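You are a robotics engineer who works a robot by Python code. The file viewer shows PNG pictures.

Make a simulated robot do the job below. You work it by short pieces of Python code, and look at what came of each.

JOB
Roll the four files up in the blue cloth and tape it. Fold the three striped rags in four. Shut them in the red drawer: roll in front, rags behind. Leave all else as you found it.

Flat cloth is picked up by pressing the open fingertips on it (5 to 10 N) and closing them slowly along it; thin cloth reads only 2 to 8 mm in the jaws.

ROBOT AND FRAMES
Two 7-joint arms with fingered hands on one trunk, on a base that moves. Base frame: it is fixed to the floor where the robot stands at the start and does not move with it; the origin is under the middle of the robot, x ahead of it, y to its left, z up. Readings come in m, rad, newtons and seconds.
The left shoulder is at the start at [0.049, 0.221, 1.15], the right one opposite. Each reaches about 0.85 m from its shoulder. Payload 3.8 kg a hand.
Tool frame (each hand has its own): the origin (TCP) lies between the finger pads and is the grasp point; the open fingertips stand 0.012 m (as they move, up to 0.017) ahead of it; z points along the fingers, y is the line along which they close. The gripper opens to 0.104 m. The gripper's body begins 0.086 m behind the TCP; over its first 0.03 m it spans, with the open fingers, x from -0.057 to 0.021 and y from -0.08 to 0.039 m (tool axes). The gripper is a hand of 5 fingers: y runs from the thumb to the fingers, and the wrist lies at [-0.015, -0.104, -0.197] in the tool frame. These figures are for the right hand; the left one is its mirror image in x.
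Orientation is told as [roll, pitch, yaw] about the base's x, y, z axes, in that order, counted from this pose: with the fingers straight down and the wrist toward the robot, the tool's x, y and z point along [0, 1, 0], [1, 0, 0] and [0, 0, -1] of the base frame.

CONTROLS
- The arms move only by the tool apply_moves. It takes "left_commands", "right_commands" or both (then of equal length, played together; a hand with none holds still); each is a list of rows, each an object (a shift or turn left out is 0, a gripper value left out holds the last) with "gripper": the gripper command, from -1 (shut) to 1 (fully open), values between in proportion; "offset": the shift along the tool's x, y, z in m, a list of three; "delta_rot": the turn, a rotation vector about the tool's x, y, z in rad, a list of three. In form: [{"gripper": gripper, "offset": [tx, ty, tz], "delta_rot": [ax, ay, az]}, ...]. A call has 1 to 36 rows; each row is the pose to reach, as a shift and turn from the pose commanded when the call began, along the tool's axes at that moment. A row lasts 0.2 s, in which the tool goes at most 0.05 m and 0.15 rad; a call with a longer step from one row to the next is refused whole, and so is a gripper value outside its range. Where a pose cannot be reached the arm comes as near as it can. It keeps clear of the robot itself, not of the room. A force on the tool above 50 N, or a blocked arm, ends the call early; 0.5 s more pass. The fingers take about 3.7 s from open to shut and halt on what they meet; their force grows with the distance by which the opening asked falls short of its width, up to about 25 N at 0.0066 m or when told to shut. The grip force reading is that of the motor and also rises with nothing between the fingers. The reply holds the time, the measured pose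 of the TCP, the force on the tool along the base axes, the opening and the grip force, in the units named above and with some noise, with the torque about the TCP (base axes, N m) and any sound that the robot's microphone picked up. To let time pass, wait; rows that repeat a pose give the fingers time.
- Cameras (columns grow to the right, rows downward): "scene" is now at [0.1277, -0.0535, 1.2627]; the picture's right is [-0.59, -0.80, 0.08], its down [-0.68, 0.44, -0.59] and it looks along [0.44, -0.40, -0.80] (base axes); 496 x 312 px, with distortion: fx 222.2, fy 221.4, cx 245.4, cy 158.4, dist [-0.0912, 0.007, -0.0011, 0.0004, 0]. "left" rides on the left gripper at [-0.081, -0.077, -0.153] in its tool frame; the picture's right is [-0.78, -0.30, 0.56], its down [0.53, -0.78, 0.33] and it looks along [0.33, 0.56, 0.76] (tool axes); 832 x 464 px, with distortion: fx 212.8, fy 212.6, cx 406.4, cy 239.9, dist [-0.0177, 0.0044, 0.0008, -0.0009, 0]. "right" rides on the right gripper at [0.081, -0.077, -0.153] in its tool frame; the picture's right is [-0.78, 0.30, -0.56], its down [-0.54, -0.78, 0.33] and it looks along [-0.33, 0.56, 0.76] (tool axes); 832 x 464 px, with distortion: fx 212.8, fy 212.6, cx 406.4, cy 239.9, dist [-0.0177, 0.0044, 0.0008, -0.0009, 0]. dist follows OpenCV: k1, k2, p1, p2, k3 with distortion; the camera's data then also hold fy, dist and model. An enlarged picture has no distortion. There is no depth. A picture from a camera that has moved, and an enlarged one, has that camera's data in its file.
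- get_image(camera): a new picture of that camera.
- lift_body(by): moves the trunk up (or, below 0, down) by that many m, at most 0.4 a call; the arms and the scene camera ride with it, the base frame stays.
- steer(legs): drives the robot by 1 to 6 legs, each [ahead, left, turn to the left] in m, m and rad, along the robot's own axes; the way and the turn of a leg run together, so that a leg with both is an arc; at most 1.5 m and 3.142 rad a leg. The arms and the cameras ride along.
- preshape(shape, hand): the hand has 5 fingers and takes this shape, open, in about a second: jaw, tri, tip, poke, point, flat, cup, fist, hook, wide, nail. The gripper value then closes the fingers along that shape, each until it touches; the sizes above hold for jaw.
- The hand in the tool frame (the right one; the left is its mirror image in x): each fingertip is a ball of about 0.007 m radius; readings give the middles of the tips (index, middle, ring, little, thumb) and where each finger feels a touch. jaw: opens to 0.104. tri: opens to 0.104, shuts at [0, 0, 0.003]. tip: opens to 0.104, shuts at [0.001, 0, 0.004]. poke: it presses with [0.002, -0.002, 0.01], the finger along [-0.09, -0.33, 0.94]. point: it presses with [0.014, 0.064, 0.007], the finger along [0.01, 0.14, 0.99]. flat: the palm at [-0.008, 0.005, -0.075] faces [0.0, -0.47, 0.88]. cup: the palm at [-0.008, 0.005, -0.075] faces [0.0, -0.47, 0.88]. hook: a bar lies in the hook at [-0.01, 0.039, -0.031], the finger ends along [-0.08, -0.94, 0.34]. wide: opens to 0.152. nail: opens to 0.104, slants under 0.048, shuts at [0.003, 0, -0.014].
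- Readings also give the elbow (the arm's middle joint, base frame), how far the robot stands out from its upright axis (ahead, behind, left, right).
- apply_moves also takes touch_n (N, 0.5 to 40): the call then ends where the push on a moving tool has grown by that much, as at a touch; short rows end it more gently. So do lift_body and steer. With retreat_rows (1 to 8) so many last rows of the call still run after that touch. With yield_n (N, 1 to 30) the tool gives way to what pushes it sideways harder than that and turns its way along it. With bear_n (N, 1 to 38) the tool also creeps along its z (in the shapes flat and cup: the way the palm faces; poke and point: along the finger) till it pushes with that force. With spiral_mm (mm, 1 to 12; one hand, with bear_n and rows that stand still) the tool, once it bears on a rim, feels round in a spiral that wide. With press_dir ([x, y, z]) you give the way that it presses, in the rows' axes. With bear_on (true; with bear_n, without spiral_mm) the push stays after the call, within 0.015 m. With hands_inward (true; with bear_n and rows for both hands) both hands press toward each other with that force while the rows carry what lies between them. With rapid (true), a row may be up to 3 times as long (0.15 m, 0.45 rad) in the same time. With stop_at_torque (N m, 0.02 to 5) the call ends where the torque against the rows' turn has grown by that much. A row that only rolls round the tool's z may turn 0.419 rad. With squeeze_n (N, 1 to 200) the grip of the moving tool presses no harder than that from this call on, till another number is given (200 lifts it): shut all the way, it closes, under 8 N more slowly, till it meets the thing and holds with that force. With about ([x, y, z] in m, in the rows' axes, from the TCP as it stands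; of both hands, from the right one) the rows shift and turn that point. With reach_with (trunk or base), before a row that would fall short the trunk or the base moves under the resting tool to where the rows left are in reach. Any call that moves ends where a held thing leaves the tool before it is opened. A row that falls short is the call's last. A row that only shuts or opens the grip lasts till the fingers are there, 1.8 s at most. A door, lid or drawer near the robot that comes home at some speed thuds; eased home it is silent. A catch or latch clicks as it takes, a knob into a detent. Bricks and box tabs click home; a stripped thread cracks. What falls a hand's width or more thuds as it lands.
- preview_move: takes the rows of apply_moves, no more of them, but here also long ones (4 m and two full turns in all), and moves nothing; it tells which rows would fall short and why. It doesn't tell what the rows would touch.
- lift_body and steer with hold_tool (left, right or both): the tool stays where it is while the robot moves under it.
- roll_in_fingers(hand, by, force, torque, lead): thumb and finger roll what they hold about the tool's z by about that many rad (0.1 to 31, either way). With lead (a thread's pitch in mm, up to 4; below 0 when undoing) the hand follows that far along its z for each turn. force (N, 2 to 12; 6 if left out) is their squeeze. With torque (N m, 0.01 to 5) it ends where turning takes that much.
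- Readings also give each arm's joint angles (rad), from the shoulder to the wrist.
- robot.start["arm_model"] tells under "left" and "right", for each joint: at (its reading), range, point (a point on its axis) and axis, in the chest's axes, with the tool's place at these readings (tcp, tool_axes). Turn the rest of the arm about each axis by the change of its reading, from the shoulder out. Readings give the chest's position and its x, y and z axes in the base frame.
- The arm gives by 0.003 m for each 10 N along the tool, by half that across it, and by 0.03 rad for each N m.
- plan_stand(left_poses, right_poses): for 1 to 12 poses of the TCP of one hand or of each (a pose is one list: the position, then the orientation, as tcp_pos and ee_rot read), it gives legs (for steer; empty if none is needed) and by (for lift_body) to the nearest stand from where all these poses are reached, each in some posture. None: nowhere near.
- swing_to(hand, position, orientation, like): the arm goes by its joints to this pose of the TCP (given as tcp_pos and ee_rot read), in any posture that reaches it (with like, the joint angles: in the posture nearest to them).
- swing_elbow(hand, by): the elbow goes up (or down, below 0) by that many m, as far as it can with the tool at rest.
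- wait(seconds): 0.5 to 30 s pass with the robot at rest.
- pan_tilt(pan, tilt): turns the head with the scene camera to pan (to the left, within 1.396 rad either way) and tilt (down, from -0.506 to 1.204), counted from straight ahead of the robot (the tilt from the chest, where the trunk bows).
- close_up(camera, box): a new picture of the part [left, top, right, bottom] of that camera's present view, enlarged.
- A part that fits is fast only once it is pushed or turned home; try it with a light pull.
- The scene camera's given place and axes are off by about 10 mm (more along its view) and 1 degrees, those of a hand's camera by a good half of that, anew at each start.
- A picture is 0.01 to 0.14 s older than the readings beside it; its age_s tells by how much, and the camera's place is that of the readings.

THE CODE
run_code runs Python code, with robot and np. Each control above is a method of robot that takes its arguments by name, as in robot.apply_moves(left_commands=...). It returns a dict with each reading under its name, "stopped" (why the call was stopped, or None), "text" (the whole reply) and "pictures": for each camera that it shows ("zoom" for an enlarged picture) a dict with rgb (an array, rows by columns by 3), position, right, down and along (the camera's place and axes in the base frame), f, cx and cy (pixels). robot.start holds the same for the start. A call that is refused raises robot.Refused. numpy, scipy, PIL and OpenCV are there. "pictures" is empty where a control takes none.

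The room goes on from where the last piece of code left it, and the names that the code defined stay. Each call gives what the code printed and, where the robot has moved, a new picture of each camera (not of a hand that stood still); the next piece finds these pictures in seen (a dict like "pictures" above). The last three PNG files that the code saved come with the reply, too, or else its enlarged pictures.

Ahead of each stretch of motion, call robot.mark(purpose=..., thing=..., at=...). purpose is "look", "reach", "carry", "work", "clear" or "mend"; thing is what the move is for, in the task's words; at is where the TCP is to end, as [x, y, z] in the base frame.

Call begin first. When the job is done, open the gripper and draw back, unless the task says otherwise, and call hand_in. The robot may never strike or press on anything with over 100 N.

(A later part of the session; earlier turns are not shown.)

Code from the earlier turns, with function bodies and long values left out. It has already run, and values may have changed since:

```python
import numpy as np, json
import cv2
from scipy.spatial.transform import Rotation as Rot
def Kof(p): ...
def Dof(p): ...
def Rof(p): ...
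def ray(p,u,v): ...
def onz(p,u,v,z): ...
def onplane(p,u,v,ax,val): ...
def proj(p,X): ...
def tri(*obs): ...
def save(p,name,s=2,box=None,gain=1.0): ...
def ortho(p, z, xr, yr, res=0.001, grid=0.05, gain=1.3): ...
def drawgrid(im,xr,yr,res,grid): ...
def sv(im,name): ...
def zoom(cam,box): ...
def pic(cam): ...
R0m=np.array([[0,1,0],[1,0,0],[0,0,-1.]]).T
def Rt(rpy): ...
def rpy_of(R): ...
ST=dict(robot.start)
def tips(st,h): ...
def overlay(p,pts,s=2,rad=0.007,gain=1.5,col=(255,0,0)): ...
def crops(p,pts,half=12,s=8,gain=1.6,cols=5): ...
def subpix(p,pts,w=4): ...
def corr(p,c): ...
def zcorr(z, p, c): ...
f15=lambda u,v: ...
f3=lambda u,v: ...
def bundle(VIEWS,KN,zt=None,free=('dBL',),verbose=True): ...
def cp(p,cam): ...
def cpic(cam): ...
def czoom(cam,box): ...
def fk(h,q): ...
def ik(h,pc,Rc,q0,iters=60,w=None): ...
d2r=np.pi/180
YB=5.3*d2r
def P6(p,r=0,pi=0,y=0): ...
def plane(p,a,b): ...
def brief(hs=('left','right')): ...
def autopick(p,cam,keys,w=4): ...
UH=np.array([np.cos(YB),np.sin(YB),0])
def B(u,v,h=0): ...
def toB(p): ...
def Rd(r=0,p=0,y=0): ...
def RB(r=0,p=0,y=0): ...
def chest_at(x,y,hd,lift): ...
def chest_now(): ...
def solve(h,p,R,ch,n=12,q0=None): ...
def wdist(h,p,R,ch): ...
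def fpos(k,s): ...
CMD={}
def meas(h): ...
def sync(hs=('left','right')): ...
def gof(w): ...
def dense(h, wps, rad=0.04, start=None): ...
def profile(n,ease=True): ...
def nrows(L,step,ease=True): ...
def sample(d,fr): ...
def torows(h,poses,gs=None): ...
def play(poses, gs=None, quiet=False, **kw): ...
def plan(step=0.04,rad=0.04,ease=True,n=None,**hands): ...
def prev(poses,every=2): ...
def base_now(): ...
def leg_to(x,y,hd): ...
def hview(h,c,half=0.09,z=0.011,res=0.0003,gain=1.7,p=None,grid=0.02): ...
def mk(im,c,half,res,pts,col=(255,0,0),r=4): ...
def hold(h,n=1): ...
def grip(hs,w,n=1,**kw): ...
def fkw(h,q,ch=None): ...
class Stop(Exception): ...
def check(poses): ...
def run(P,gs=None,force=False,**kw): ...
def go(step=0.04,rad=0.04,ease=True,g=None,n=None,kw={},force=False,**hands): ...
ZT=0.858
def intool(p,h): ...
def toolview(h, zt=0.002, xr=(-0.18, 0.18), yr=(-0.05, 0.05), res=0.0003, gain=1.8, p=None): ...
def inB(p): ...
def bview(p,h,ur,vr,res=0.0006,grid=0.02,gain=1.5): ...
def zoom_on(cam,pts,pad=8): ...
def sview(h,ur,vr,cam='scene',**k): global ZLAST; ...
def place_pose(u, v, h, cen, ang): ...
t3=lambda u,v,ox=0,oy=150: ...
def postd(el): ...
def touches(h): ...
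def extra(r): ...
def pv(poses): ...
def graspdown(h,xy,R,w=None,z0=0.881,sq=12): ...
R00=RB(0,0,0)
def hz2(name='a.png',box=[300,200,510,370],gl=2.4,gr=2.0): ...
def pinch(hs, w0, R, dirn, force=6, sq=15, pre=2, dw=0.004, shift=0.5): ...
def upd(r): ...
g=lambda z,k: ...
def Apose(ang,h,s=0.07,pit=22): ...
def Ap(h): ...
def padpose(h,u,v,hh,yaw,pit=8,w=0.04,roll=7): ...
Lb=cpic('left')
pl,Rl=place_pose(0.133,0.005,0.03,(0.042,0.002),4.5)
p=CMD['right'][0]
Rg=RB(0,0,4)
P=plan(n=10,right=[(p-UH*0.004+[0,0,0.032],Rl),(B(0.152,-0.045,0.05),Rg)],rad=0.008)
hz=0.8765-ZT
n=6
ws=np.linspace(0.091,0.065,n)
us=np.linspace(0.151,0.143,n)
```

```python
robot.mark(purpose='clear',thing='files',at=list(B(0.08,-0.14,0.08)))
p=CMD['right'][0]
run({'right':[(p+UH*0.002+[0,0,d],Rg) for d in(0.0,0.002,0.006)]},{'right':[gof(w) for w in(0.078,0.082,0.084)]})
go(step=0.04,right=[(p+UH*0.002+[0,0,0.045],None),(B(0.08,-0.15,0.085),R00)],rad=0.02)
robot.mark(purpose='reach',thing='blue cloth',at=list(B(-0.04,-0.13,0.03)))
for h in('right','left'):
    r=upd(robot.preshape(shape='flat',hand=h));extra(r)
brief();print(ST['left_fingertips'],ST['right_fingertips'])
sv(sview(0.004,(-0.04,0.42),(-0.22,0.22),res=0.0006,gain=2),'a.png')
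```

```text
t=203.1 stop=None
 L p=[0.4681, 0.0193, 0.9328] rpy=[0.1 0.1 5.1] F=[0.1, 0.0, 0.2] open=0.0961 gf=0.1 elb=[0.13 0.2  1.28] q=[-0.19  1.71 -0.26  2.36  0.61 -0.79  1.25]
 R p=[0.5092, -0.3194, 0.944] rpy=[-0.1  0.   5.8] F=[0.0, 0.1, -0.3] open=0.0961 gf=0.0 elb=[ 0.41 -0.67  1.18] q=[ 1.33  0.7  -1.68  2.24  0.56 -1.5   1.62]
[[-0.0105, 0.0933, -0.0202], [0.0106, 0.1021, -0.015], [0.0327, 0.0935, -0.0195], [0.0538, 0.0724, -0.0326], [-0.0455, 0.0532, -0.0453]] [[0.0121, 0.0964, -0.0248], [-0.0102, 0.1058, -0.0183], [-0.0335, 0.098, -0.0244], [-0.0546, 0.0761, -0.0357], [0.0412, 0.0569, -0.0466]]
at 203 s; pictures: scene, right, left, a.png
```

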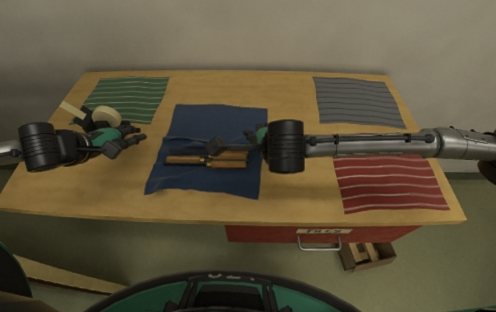

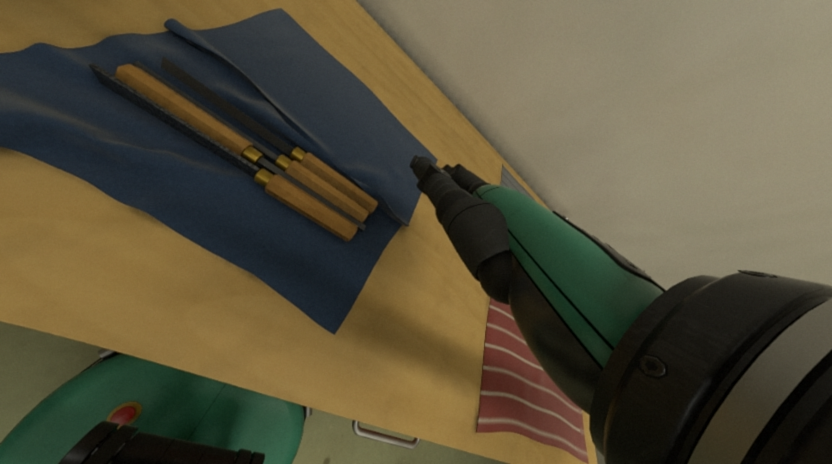

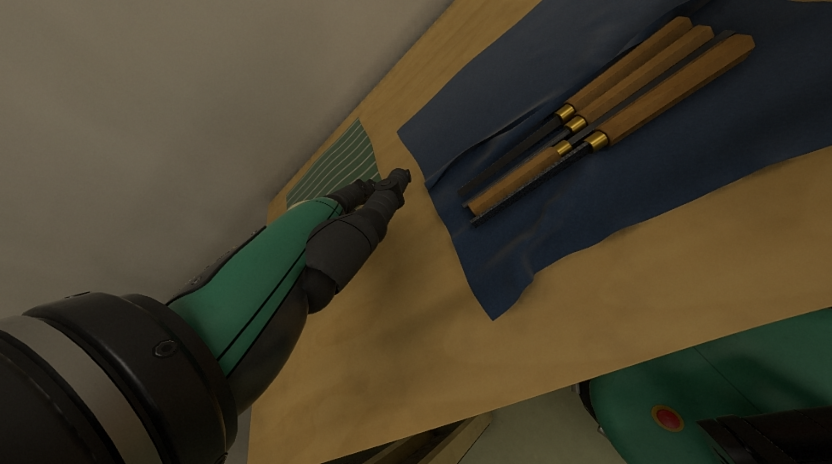

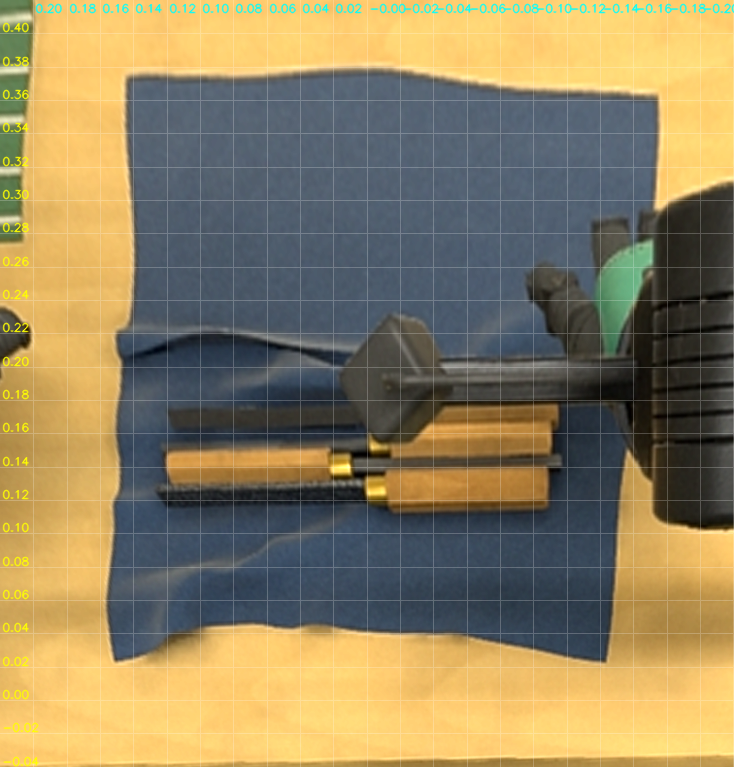

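```python
FT={h:np.array([[0.0121,0.0964,-0.0248],[-0.0102,0.1058,-0.0183],[-0.0335,0.098,-0.0244],[-0.0546,0.0761,-0.0357],[0.0412,0.0569,-0.0466]])*[(-1 if h=='left' else 1),1,1] for h in('left','right')}
def Rflat(h,pit=10,roll=13,yaw=14):
    s=1 if h=='left' else -1
    return Rot.from_euler('z',YB-s*yaw*d2r).as_matrix()@Rot.from_euler('x',-s*roll*d2r).as_matrix()@Rot.from_euler('y',pit*d2r).as_matrix()@R0m
def tp(h,u,v,hh,R): return B(u,v,hh)-R@FT[h][1],R
for h,v in(('left',0.075),('right',-0.06)):
    R=Rflat(h);p,_=tp(h,0.05,v,0.008,R);print(h,toB(p),[toB(p+R@f).round(3) for f in FT[h]],'cam',toB(p+R@np.array([0.081*(-1 if h=='left' else 1),-0.077,-0.153])).round(3),wdist(h,p,R,chest_now()))
RL,RR=Rflat('left'),Rflat('right')
P=plan(step=0.04,left=[tp('left',0.05,0.075,0.05,RL),tp('left',0.05,0.075,0.015,RL)],right=[tp('right',0.05,-0.06,0.05,RR),tp('right',0.05,-0.06,0.015,RR)]);print(check(P))
sv(np.hstack([bview(cpic('left'),0.002,(0.0,0.2),(-0.18,0.18),res=0.0005,gain=2.4),bview(cpic('right'),0.003,(0.0,0.2),(-0.18,0.18),res=0.0005,gain=2)]),'a.png')
```

```text
left [-0.0566  0.0914  0.0106] [array([0.037, 0.058, 0.021]), array([0.05 , 0.075, 0.008]), array([0.049, 0.1  , 0.01 ]), array([0.036, 0.128, 0.02 ]), array([-0.002,  0.045,  0.055])] cam [-0.115  0.063  0.189] 0.25770918286560857
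right [-0.0566 -0.0764  0.0106] [array([ 0.037, -0.043,  0.021]), array([ 0.05 , -0.06 ,  0.008]), array([ 0.049, -0.085,  0.01 ]), array([ 0.036, -0.113,  0.02 ]), array([-0.002, -0.03 ,  0.055])] cam [-0.115 -0.048  0.189] 0.3052084033426898
PREVIEW 7 rows: ['left hand would fall short: row 4, 5, 6 (row 4: joint 4 at its end (1 is at the shoulder); short by 0.022 m and 0.052 rad; another posture of the arm reaches the last pose; with reach_with the robot looks for a place from which the rows are in reach)']
False
at 203 s; pictures: scene, a.png
```

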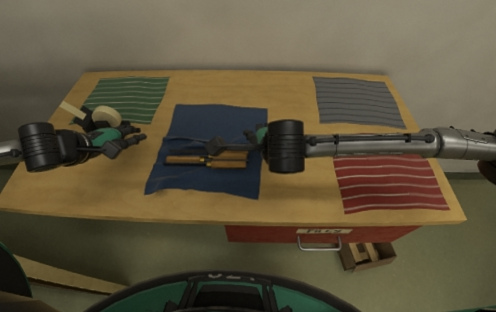

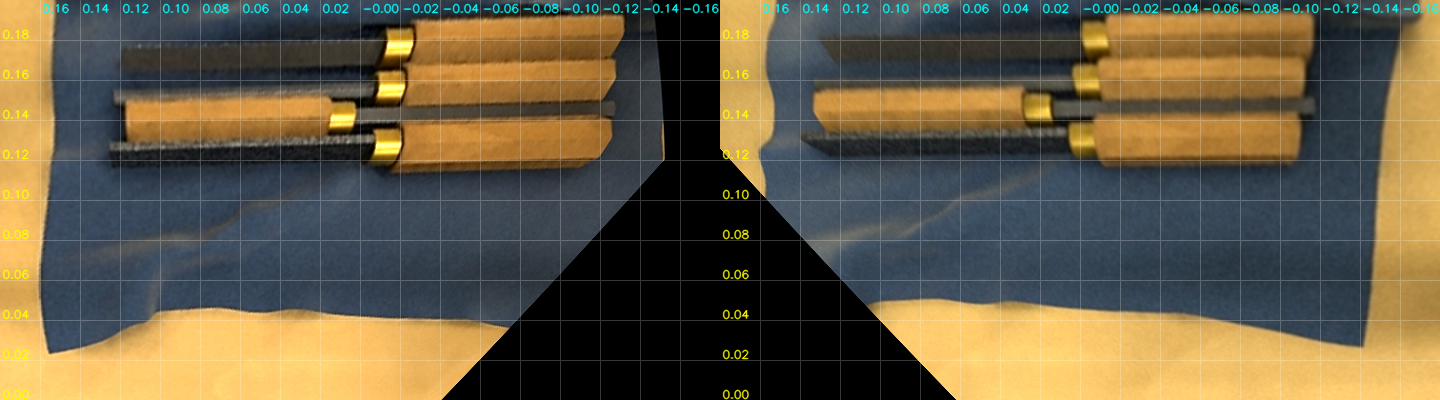

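```python
r=upd(robot.steer(legs=[[-0.05,0.0,0.0]]));extra(r);sync();print(toB(np.r_[base_now()[:2],0]))
VL,VR=0.073,-0.058
go(step=0.04,left=[tp('left',0.053,VL+0.01,0.05,RL),tp('left',0.053,VL,0.015,RL)],right=[tp('right',0.048,VR-0.01,0.05,RR),tp('right',0.048,VR,0.017,RR)],rad=0.02);brief();print(postd(ST['left_elbow']))
for h in FT: FT[h]=np.array(ST[h+'_fingertips']);print([toB(t).round(4) for t in tips(ST,h)])
def tipB(h,i=1): return toB(CMD[h][0]+CMD[h][1]@FT[h][i])
todo={'left':tp('left',0.053,VL,0.002,RL),'right':tp('right',0.048,VR,0.004,RR)}
def touch_both(todo,step=0.002,n=1.5):
    todo=dict(todo)
    while todo:
        r=go(step=step,ease=False,kw=dict(touch_n=n),**{h:[t] for h,t in todo.items()})
        if not r['stopped']: break
        hit=[h for h in todo if h+' hand' in r['stopped']] or list(todo)
        for h in hit: todo.pop(h)
    return r
touch_both(todo);brief();print(tipB('left'),tipB('right'),ST['left_touch'],ST['right_touch'])
```

```text
[-0.3572 -0.1094 -0.858 ]
t=206.5 stop=None
 L p=[0.3548, -0.0928, 0.8752] rpy=[-13.3   9.8 -11. ] F=[-0.2, 0.2, 0.1] open=0.0961 gf=0.0 elb=[0.05 0.18 1.16] q=[-0.24  1.27 -0.31  2.36  0.81 -0.88  0.72]
 R p=[0.3652, -0.2565, 0.8774] rpy=[13.2  9.8 21.8] F=[0.2, -0.3, -0.1] open=0.0961 gf=0.1 elb=[ 0.35 -0.66  1.14] q=[ 1.16  0.64 -1.75  2.21  0.54 -1.18  1.57]
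0.1669760461862719
[array([0.0401, 0.0557, 0.0275]), array([0.0544, 0.0737, 0.0146]), array([0.0532, 0.0979, 0.0163]), array([0.0402, 0.1265, 0.0269]), array([0.0016, 0.0432, 0.0627])]
[array([ 0.0363, -0.0408,  0.0295]), array([ 0.049 , -0.0581,  0.0167]), array([ 0.0486, -0.0834,  0.0186]), array([ 0.0355, -0.1114,  0.0284]), array([-0.0033, -0.0295,  0.064 ])]
  > stopped in row 7 (right hand): the force on the tool changed by as much as was asked; the commanded pose now lies on the row's line, as far along as the tool got
  > stopped in row 2 (left hand): the force on the tool changed by as much as was asked; the commanded pose now lies on the row's line, as far along as the tool got
t=209.5 stop=stopped in row 2 (left hand): the force on the tool changed by as much as was asked; the commanded pose now lies on the row's line, as far along as the tool got
 L p=[0.3542, -0.0939, 0.8653] rpy=[-13.3   9.6 -10.9] F=[0.0, 0.2, 1.3] open=0.0961 gf=0.1 elb=[0.05 0.18 1.15] q=[-0.24  1.24 -0.33  2.34  0.78 -0.87  0.71]
 R p=[0.3654, -0.256, 0.8677] rpy=[13.1  9.6 21.7] F=[0.1, -0.3, 1.1] open=0.0961 gf=0.1 elb=[ 0.35 -0.66  1.13] q=[ 1.13  0.63 -1.76  2.19  0.51 -1.17  1.58]
[0.0537 0.0727 0.0049] [ 0.0497 -0.0582  0.0067] None None
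at 210 s; pictures: scene, right, left
```

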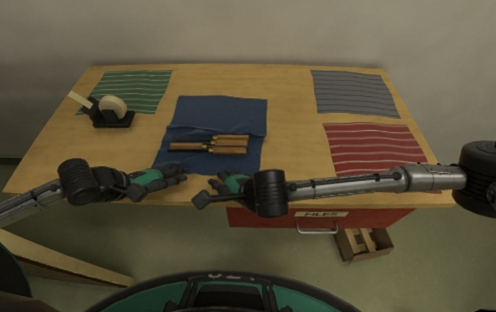

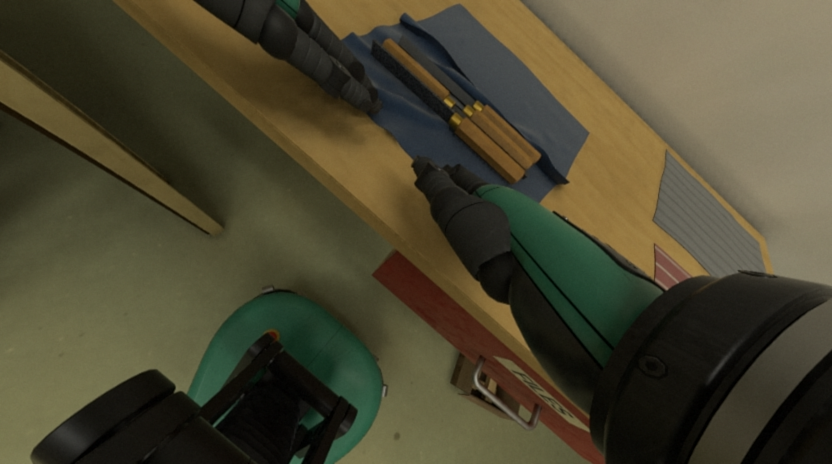

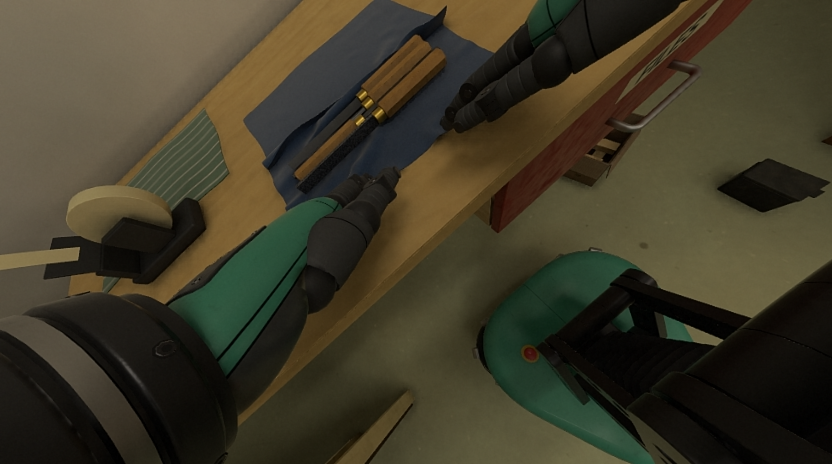

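```python
hL,hR=0.0040,0.0058
robot.mark(purpose='work',thing='blue cloth (push the near edge over the files)',at=list(tp('left',0.16,VL,0.03,RL)[0]))
def look(name='a.png',ur=(0.0,0.26),h=0.012,vr=(-0.19,0.19),res=0.0005):
    S=sview(h,ur,vr,res=res,gain=2.0)
    a=zoom_on('left',[B(u,v,hh) for u in ur for v in(-0.16,0.16) for hh in(0,0.04)]);b=zoom_on('right',[B(u,v,hh) for u in ur for v in(-0.16,0.16) for hh in(0,0.04)])
    g=lambda z,k:(255*np.clip(z['rgb']/255.*k,0,1)**0.85).astype(np.uint8)
    sv(S,name);sv(np.vstack([g(a,2.3),g(b,2.0)]),'z'+name)
go(step=0.008,left=[tp('left',0.056,VL,hL,RL),tp('left',0.097,VL,hL,RL)],right=[tp('right',0.052,VR,hR,RR),tp('right',0.093,VR,hR,RR)],rad=0);brief();print(ST['left_touch'],ST['right_touch'])
look(ur=(0.04,0.24))
```

```text
t=211.6 stop=None
 L p=[0.3971, -0.0889, 0.8645] rpy=[-13.3   9.4 -11.1] F=[-0.8, -0.1, 2.5] open=0.0961 gf=0.0 elb=[0.07 0.16 1.11] q=[-0.04  1.1  -0.41  2.21  0.85 -0.97  0.58]
 R p=[0.4088, -0.2523, 0.8677] rpy=[13.2  9.6 21.8] F=[-0.3, -0.1, 0.5] open=0.0961 gf=0.1 elb=[ 0.36 -0.66  1.14] q=[ 1.16  0.62 -1.72  2.08  0.6  -1.09  1.48]
None None
at 212 s; pictures: scene, right, left, a.png, za.png
```

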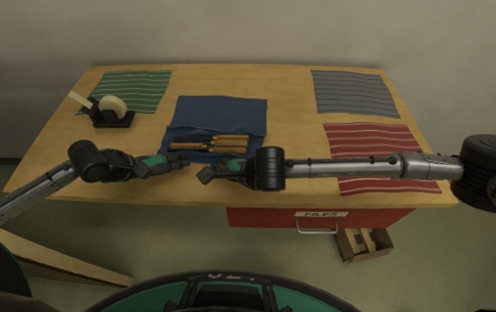

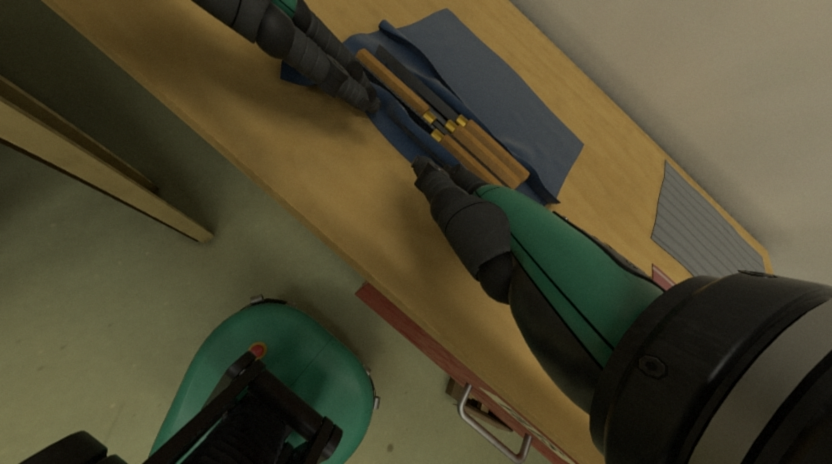

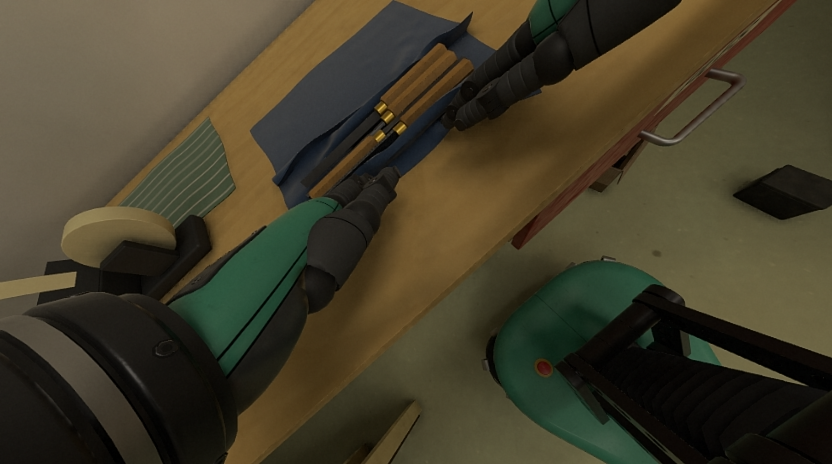

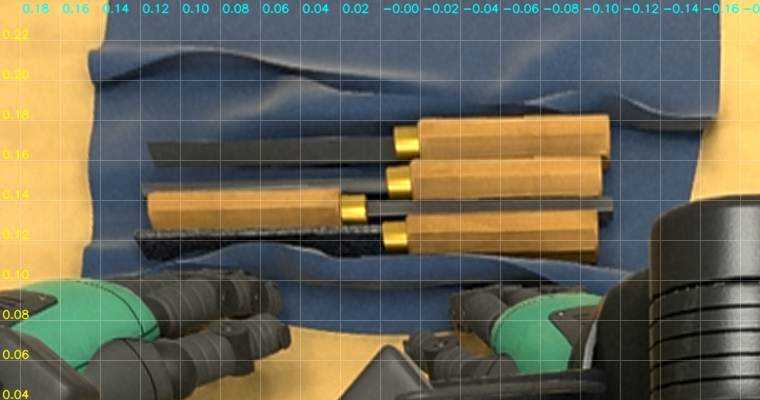

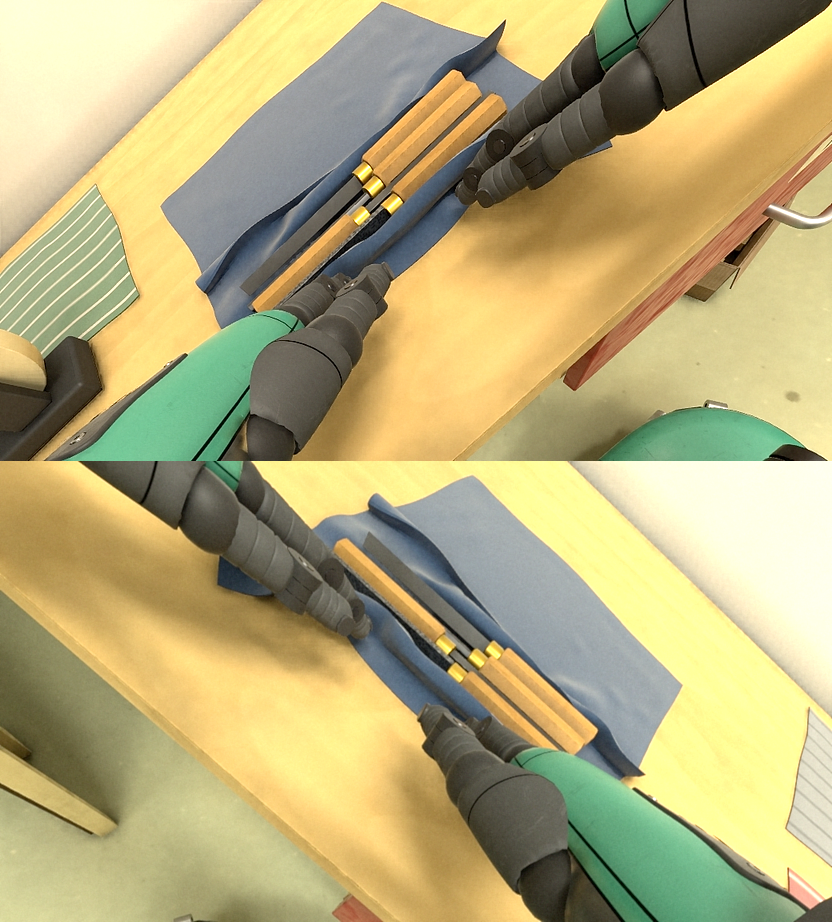

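```python
gm=lambda z,k:(255*np.clip(z['rgb']/255.*k,0,1)**0.85).astype(np.uint8)
def closeups(name,ptsL,ptsR,pad=6,k=(2.3,2.0)):
    a=zoom_on('left',ptsL,pad);b=zoom_on('right',ptsR,pad);sv(np.vstack([gm(a,k[0]),gm(b,k[1])]),name);return a,b
box=lambda u0,u1,v0,v1,h0=0,h1=0.035:[B(u,v,h) for u in(u0,u1) for v in(v0,v1) for h in(h0,h1)]
closeups('a.png',box(0.07,0.14,-0.1,0.0),box(0.07,0.14,0.02,0.11))
Z=zoom_on('scene',box(0.04,0.2,-0.15,0.16),2);sv(cv2.resize(gm(Z,1.8),None,fx=2.4,fy=2.4,interpolation=cv2.INTER_CUBIC),'b.png')
print([toB(t).round(4) for t in tips(ST,'left')[:3]],[toB(t).round(4) for t in tips(ST,'right')[:3]])
```

```text
[array([0.0824, 0.0555, 0.0175]), array([0.0979, 0.0734, 0.0068]), array([0.0957, 0.0976, 0.0062])] [array([ 0.08  , -0.0406,  0.0201]), array([ 0.094 , -0.0589,  0.0086]), array([ 0.0924, -0.0831,  0.0092])]
at 212 s; pictures: a.png, b.png
```

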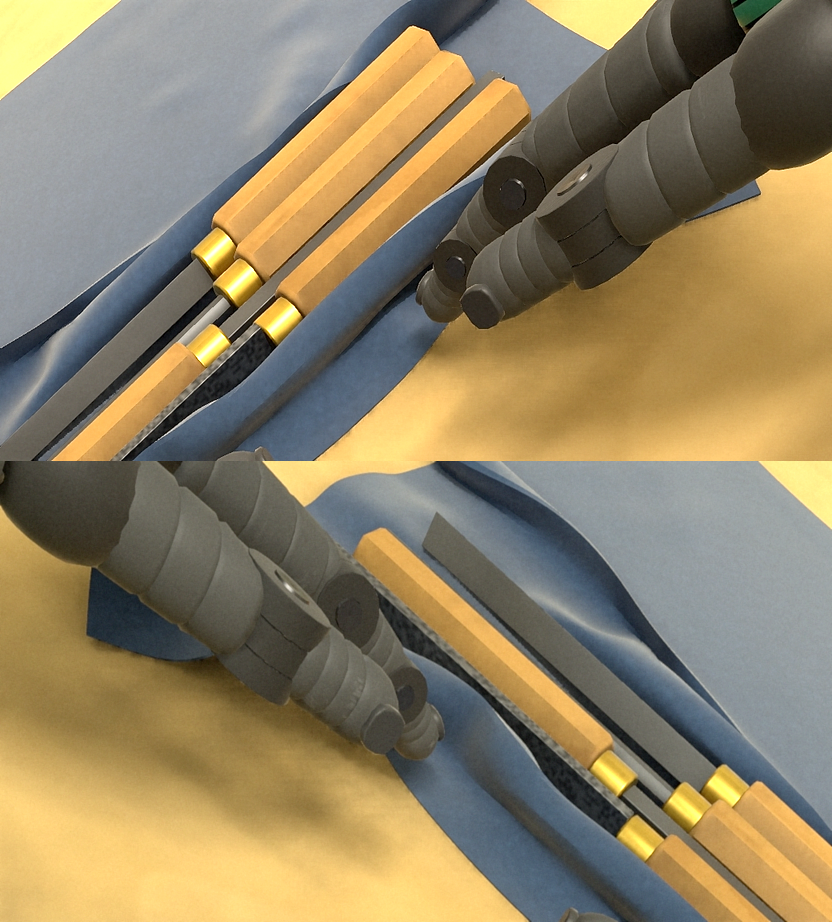

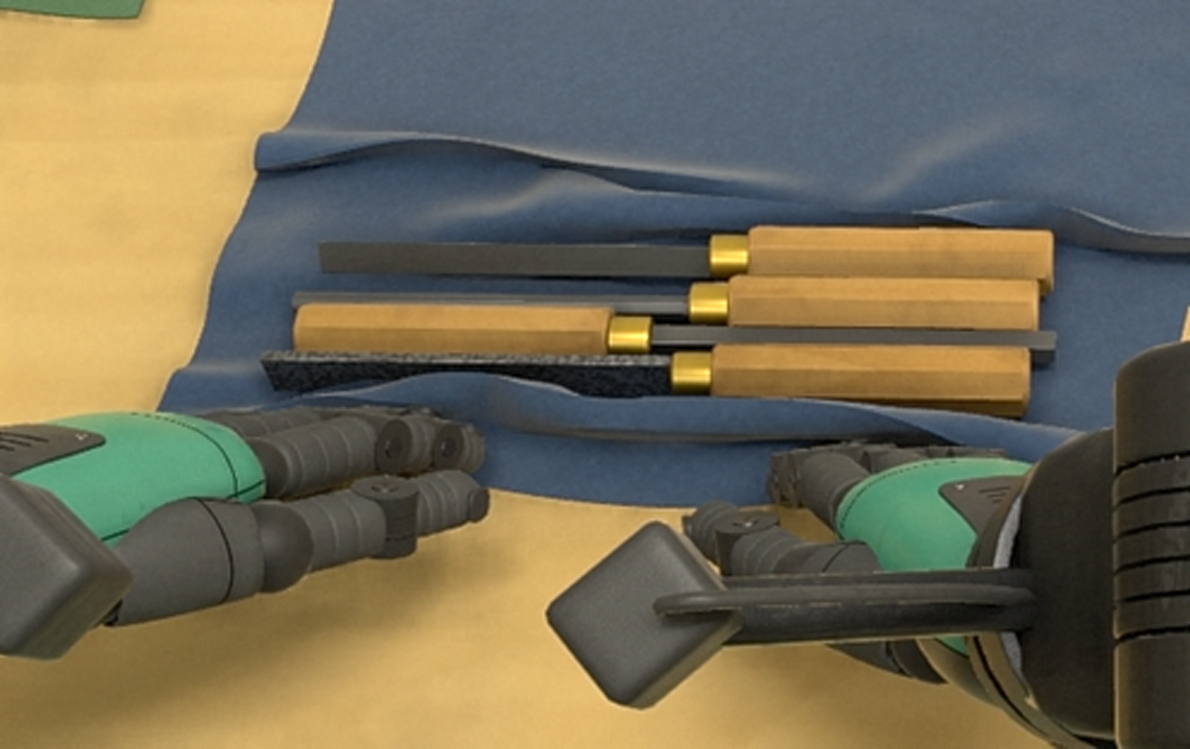

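```python
ptsR=[(0.096,0.005),(0.1035,0.0055),(0.1045,0.013)]+[(0.1235-0.019*np.cos(a),0.0125+0.019*np.sin(a)) for a in np.radians([25,50,75,95])]+[(0.137,0.0305),(0.15,0.0305)]
ptsL=[(0.10,0.0045),(0.109,0.005),(0.1105,0.012),(0.111,0.019),(0.113,0.025),(0.118,0.0285),(0.124,0.029),(0.137,0.029),(0.15,0.0275)]
def interp(pts,k=2): 
    a=np.array(pts);t=np.arange(len(a));tt=np.linspace(0,len(a)-1,(len(a)-1)*k+1);return np.stack([np.interp(tt,t,a[:,j]) for j in(0,1)],1)
P={'left':[tp('left',u,VL,h,RL) for u,h in interp(ptsL)],'right':[tp('right',u,VR,h,RR) for u,h in interp(ptsR)]}
run({h:P[h][:9] for h in P});brief();print(ST['left_touch'],ST['right_touch'])
closeups('a.png',box(0.07,0.16,-0.12,0.0),box(0.07,0.16,0.02,0.13))
def sz(name='b.png',bx=(0.04,0.2,-0.15,0.16),s=2.4):
    Z=zoom_on('scene',box(*bx),2);sv(cv2.resize(gm(Z,1.8),None,fx=s,fy=s,interpolation=cv2.INTER_CUBIC),name);return Z
sz()
```

```text
t=213.9 stop=None
 L p=[0.4134, -0.0878, 0.8848] rpy=[-13.4   9.8 -11.1] F=[0.0, 0.1, 0.1] open=0.0961 gf=0.2 elb=[0.08 0.16 1.11] q=[ 0.05  1.09 -0.41  2.2   0.91 -1.05  0.56]
 R p=[0.427, -0.25, 0.8881] rpy=[13.2  9.8 21.8] F=[0.1, -0.2, -0.4] open=0.0961 gf=0.1 elb=[ 0.36 -0.66  1.15] q=[ 1.22  0.62 -1.69  2.06  0.7  -1.1   1.44]
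None None
at 214 s; pictures: scene, right, left, a.png, b.png
```

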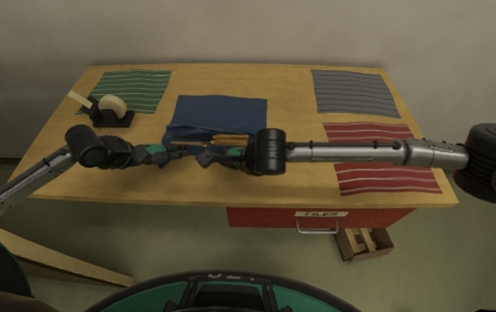

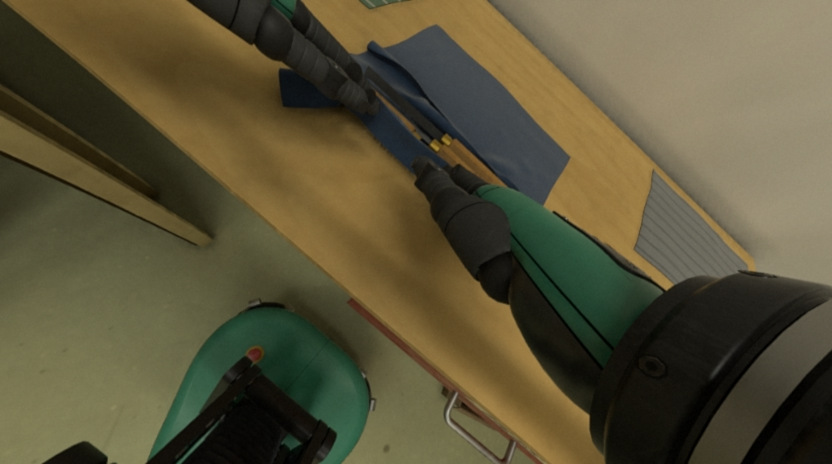

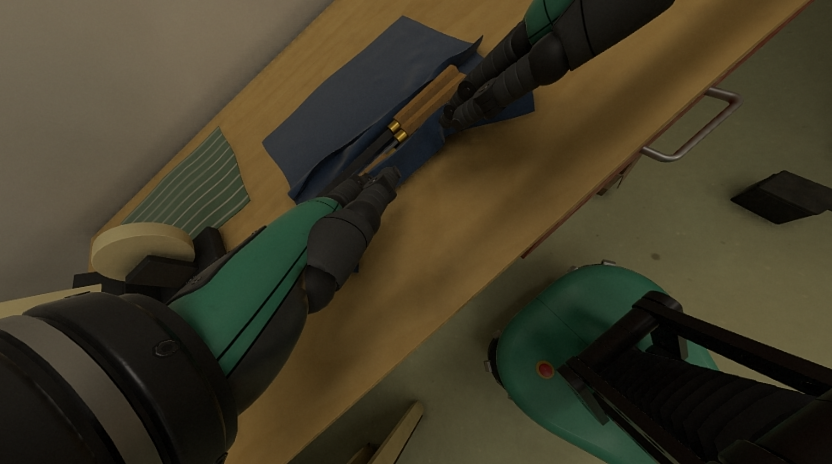

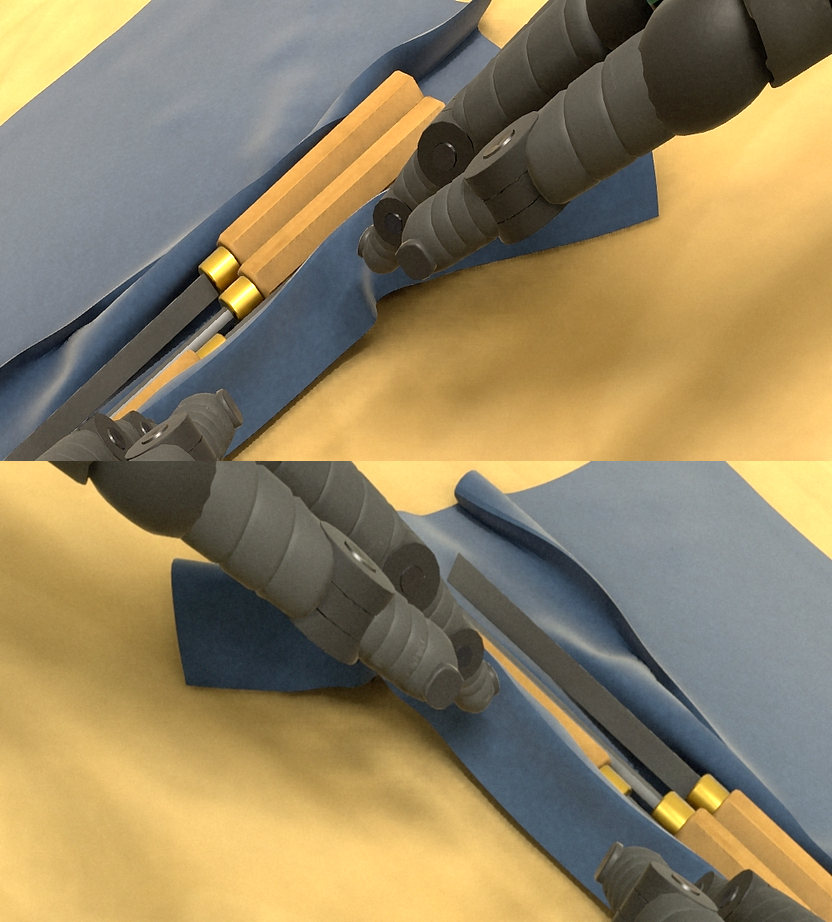

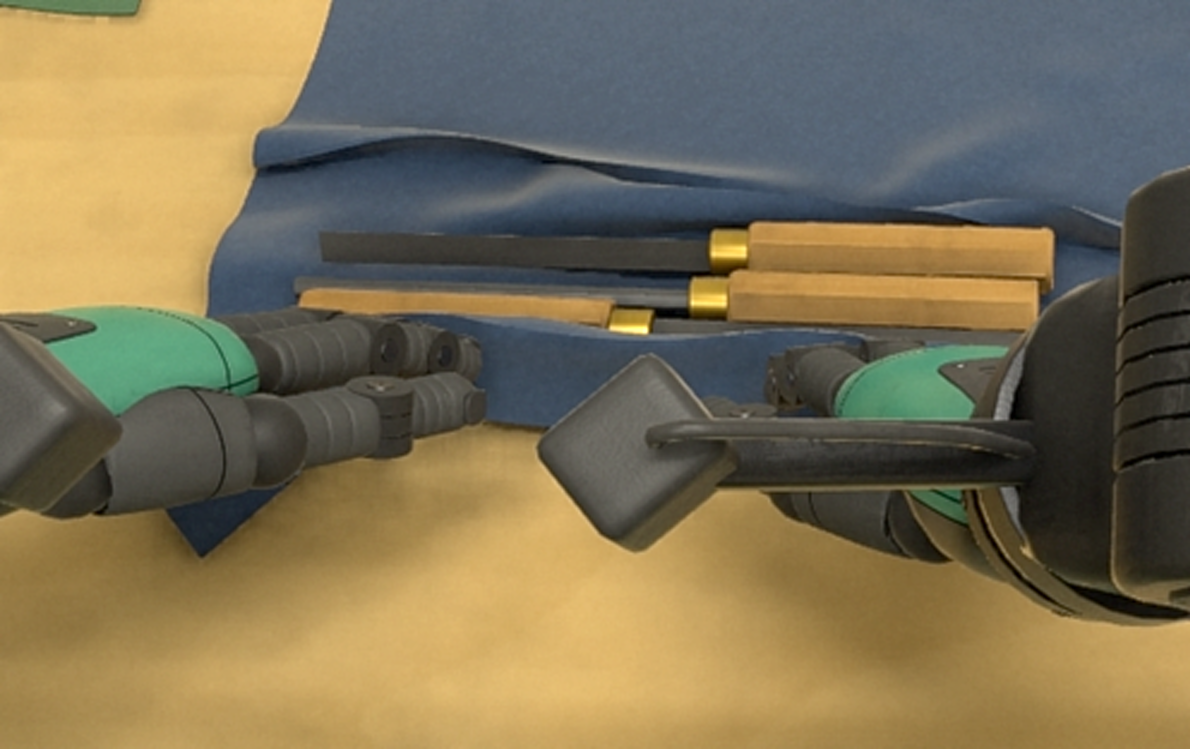

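```python
ptsR=[(0.114,0.0255),(0.1185,0.027),(0.1235,0.0285),(0.129,0.029),(0.136,0.029),(0.143,0.029),(0.15,0.029),(0.156,0.029)]
ptsL=[(0.116,0.023),(0.120,0.025),(0.124,0.0265),(0.129,0.027),(0.136,0.027),(0.143,0.0265),(0.15,0.025),(0.156,0.024)]
P={'left':[tp('left',u,VL,h,RL) for u,h in ptsL],'right':[tp('right',u,VR,h,RR) for u,h in ptsR]}
run(P);brief();print(ST['left_touch'],ST['right_touch'])
closeups('a.png',box(0.07,0.19,-0.15,0.0),box(0.07,0.19,0.02,0.16));sz()
```

```text
t=215.9 stop=None
 L p=[0.4559, -0.084, 0.8834] rpy=[-13.4   9.9 -11.2] F=[0.0, 0.1, 0.1] open=0.0961 gf=0.0 elb=[0.11 0.14 1.08] q=[ 0.21  0.96 -0.47  2.05  0.93 -1.12  0.46]
 R p=[0.4716, -0.2458, 0.8906] rpy=[13.2  9.9 21.7] F=[0.2, -0.3, -0.3] open=0.0961 gf=0.1 elb=[ 0.37 -0.65  1.16] q=[ 1.26  0.58 -1.67  1.92  0.8  -1.03  1.33]
None None
at 216 s; pictures: scene, right, left, a.png, b.png
```

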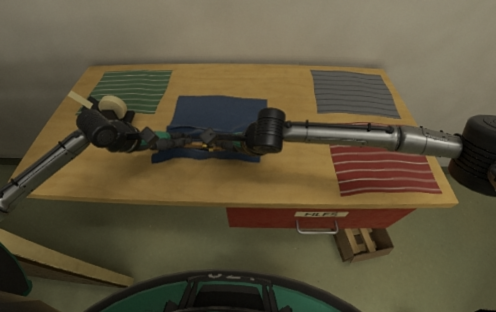

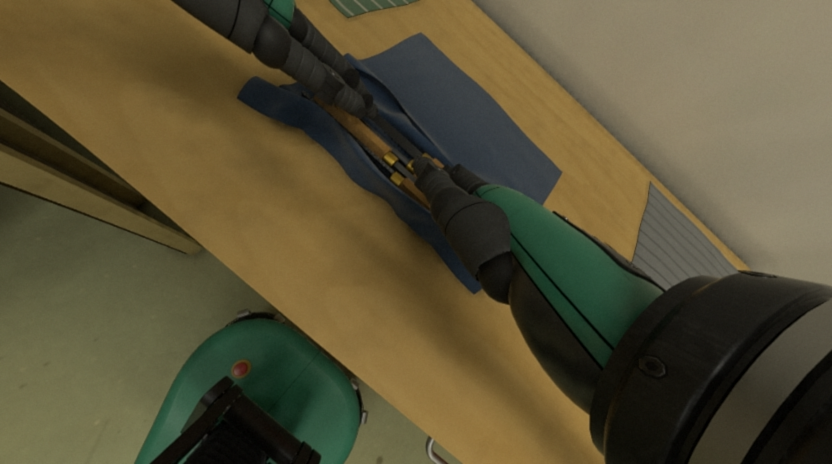

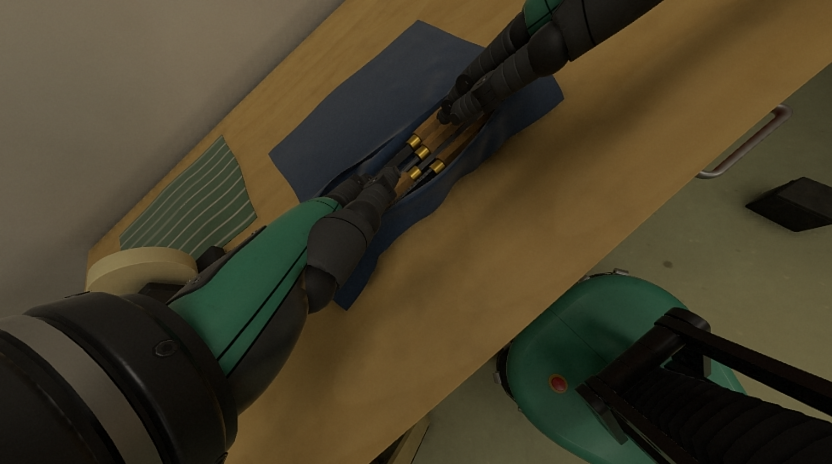

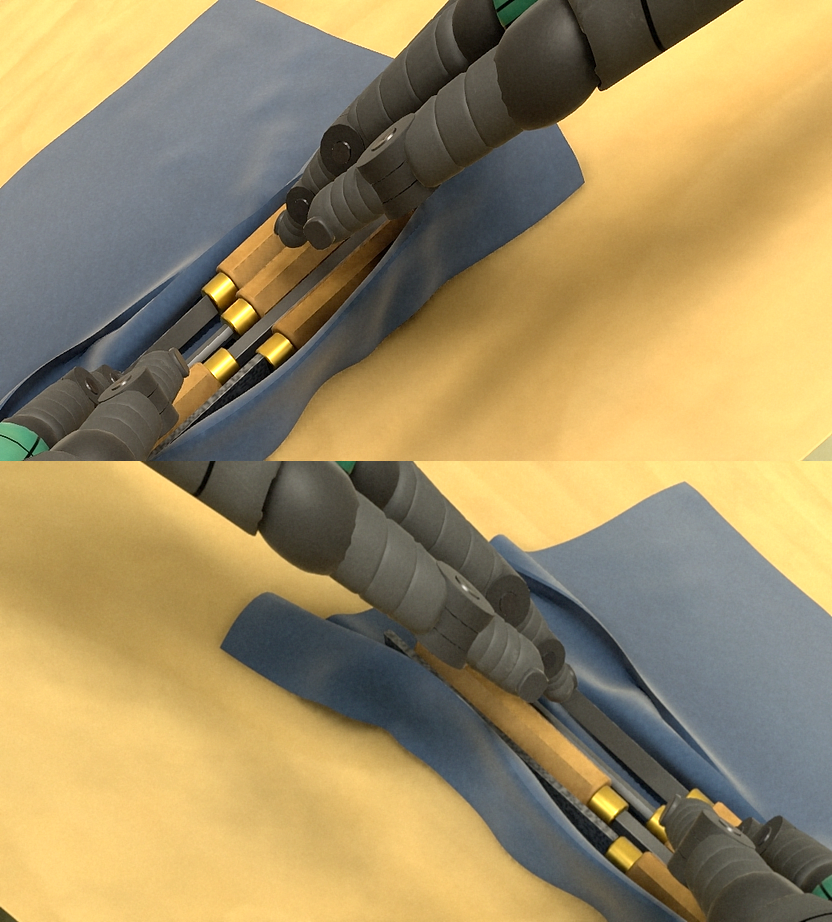

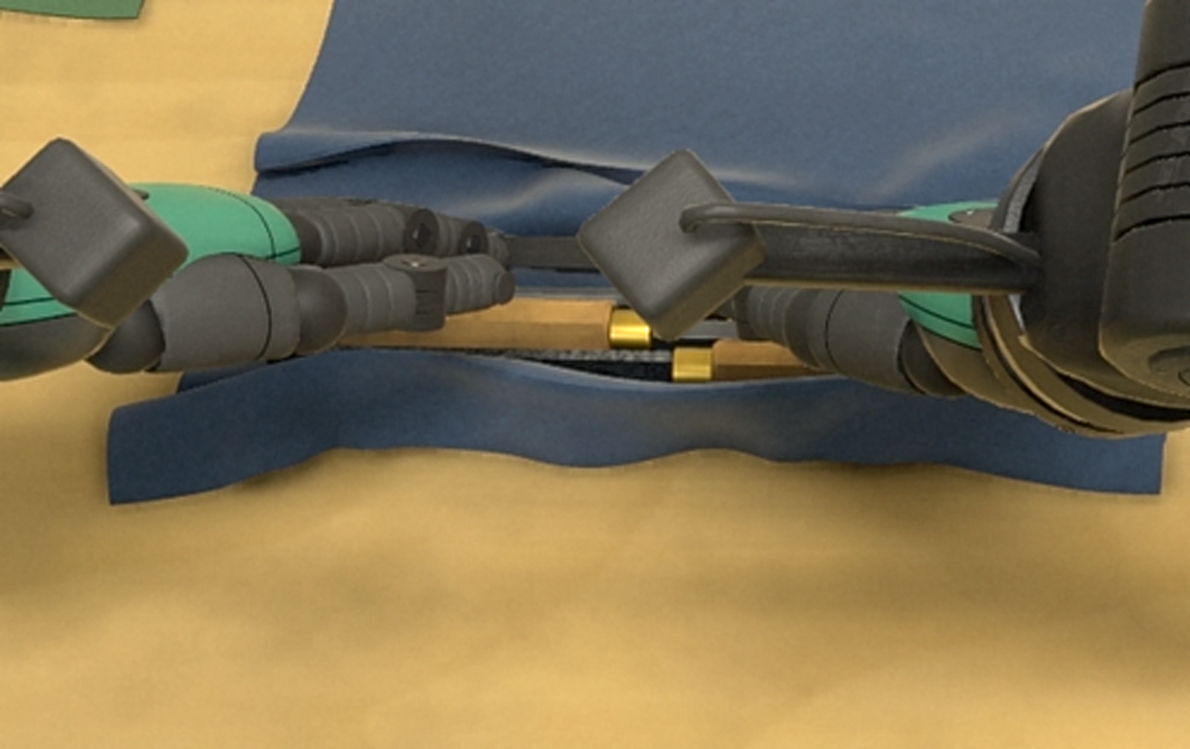

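```python
RL,RR=Rflat('left',-8,7,14),Rflat('right',-8,7,14)
VL,VR=0.086,-0.072
for h,v,R in(('left',VL,RL),('right',VR,RR)):
    p,_=tp(h,0.07,v,0.008,R);print(h,[toB(p+R@f).round(3) for f in FT[h]],'wrist',toB(p+R@np.array([0,-0.104,-0.197])).round(3),'palm',toB(p+R@np.array([0,-0.03,-0.09])).round(3))
robot.mark(purpose='mend',thing='blue cloth (flap slipped back)',at=list(tp('left',0.07,VL,0.01,RL)[0]))
R1L,R1R=CMD['left'][1],CMD['right'][1]
go(step=0.03,left=[tp('left',0.15,0.075,0.05,R1L),tp('left',0.06,VL,0.05,RL),tp('left',0.06,VL,0.011,RL)],right=[tp('right',0.15,-0.06,0.052,R1R),tp('right',0.06,VR,0.052,RR),tp('right',0.06,VR,0.013,RR)],rad=0.015);brief()
for h in FT: FT[h]=np.array(ST[h+'_fingertips'])
closeups('a.png',box(0.05,0.19,-0.15,0.0),box(0.05,0.19,0.02,0.16));sz(bx=(0.04,0.2,-0.17,0.18))
sv(np.hstack([bview(cpic('left'),0.012,(0.04,0.22),(-0.18,0.18),res=0.0005,gain=2.4),bview(cpic('right'),0.013,(0.04,0.22),(-0.18,0.18),res=0.0005,gain=2)]),'c.png')
```

```text
left [array([0.053, 0.067, 0.015]), array([0.07 , 0.086, 0.008]), array([0.067, 0.11 , 0.01 ]), array([0.049, 0.138, 0.016]), array([0.006, 0.051, 0.036])] wrist [-0.154  0.149  0.156] palm [-0.071  0.116  0.061]
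right [array([ 0.055, -0.054,  0.016]), array([ 0.07 , -0.072,  0.008]), array([ 0.067, -0.097,  0.01 ]), array([ 0.05 , -0.124,  0.016]), array([ 0.007, -0.039,  0.036])] wrist [-0.154 -0.136  0.156] palm [-0.071 -0.103  0.061]
t=217.9 stop=None
 L p=[0.3631, -0.0851, 0.8368] rpy=[-7.3 -7.9 -7.6] F=[0.0, -0.1, 0.1] open=0.0961 gf=0.0 elb=[-0.01  0.16  1.12] q=[-0.6   1.08 -0.2   2.34  0.12 -0.62  0.9 ]
 R p=[0.3802, -0.2638, 0.84] rpy=[ 7.1 -8.  18.6] F=[0.0, -0.1, 0.0] open=0.0961 gf=0.0 elb=[ 0.34 -0.65  1.11] q=[ 1.04  0.59 -1.91  2.18 -0.04 -1.3   1.77]
at 218 s; pictures: scene, right, left, a.png, b.png, c.png
```

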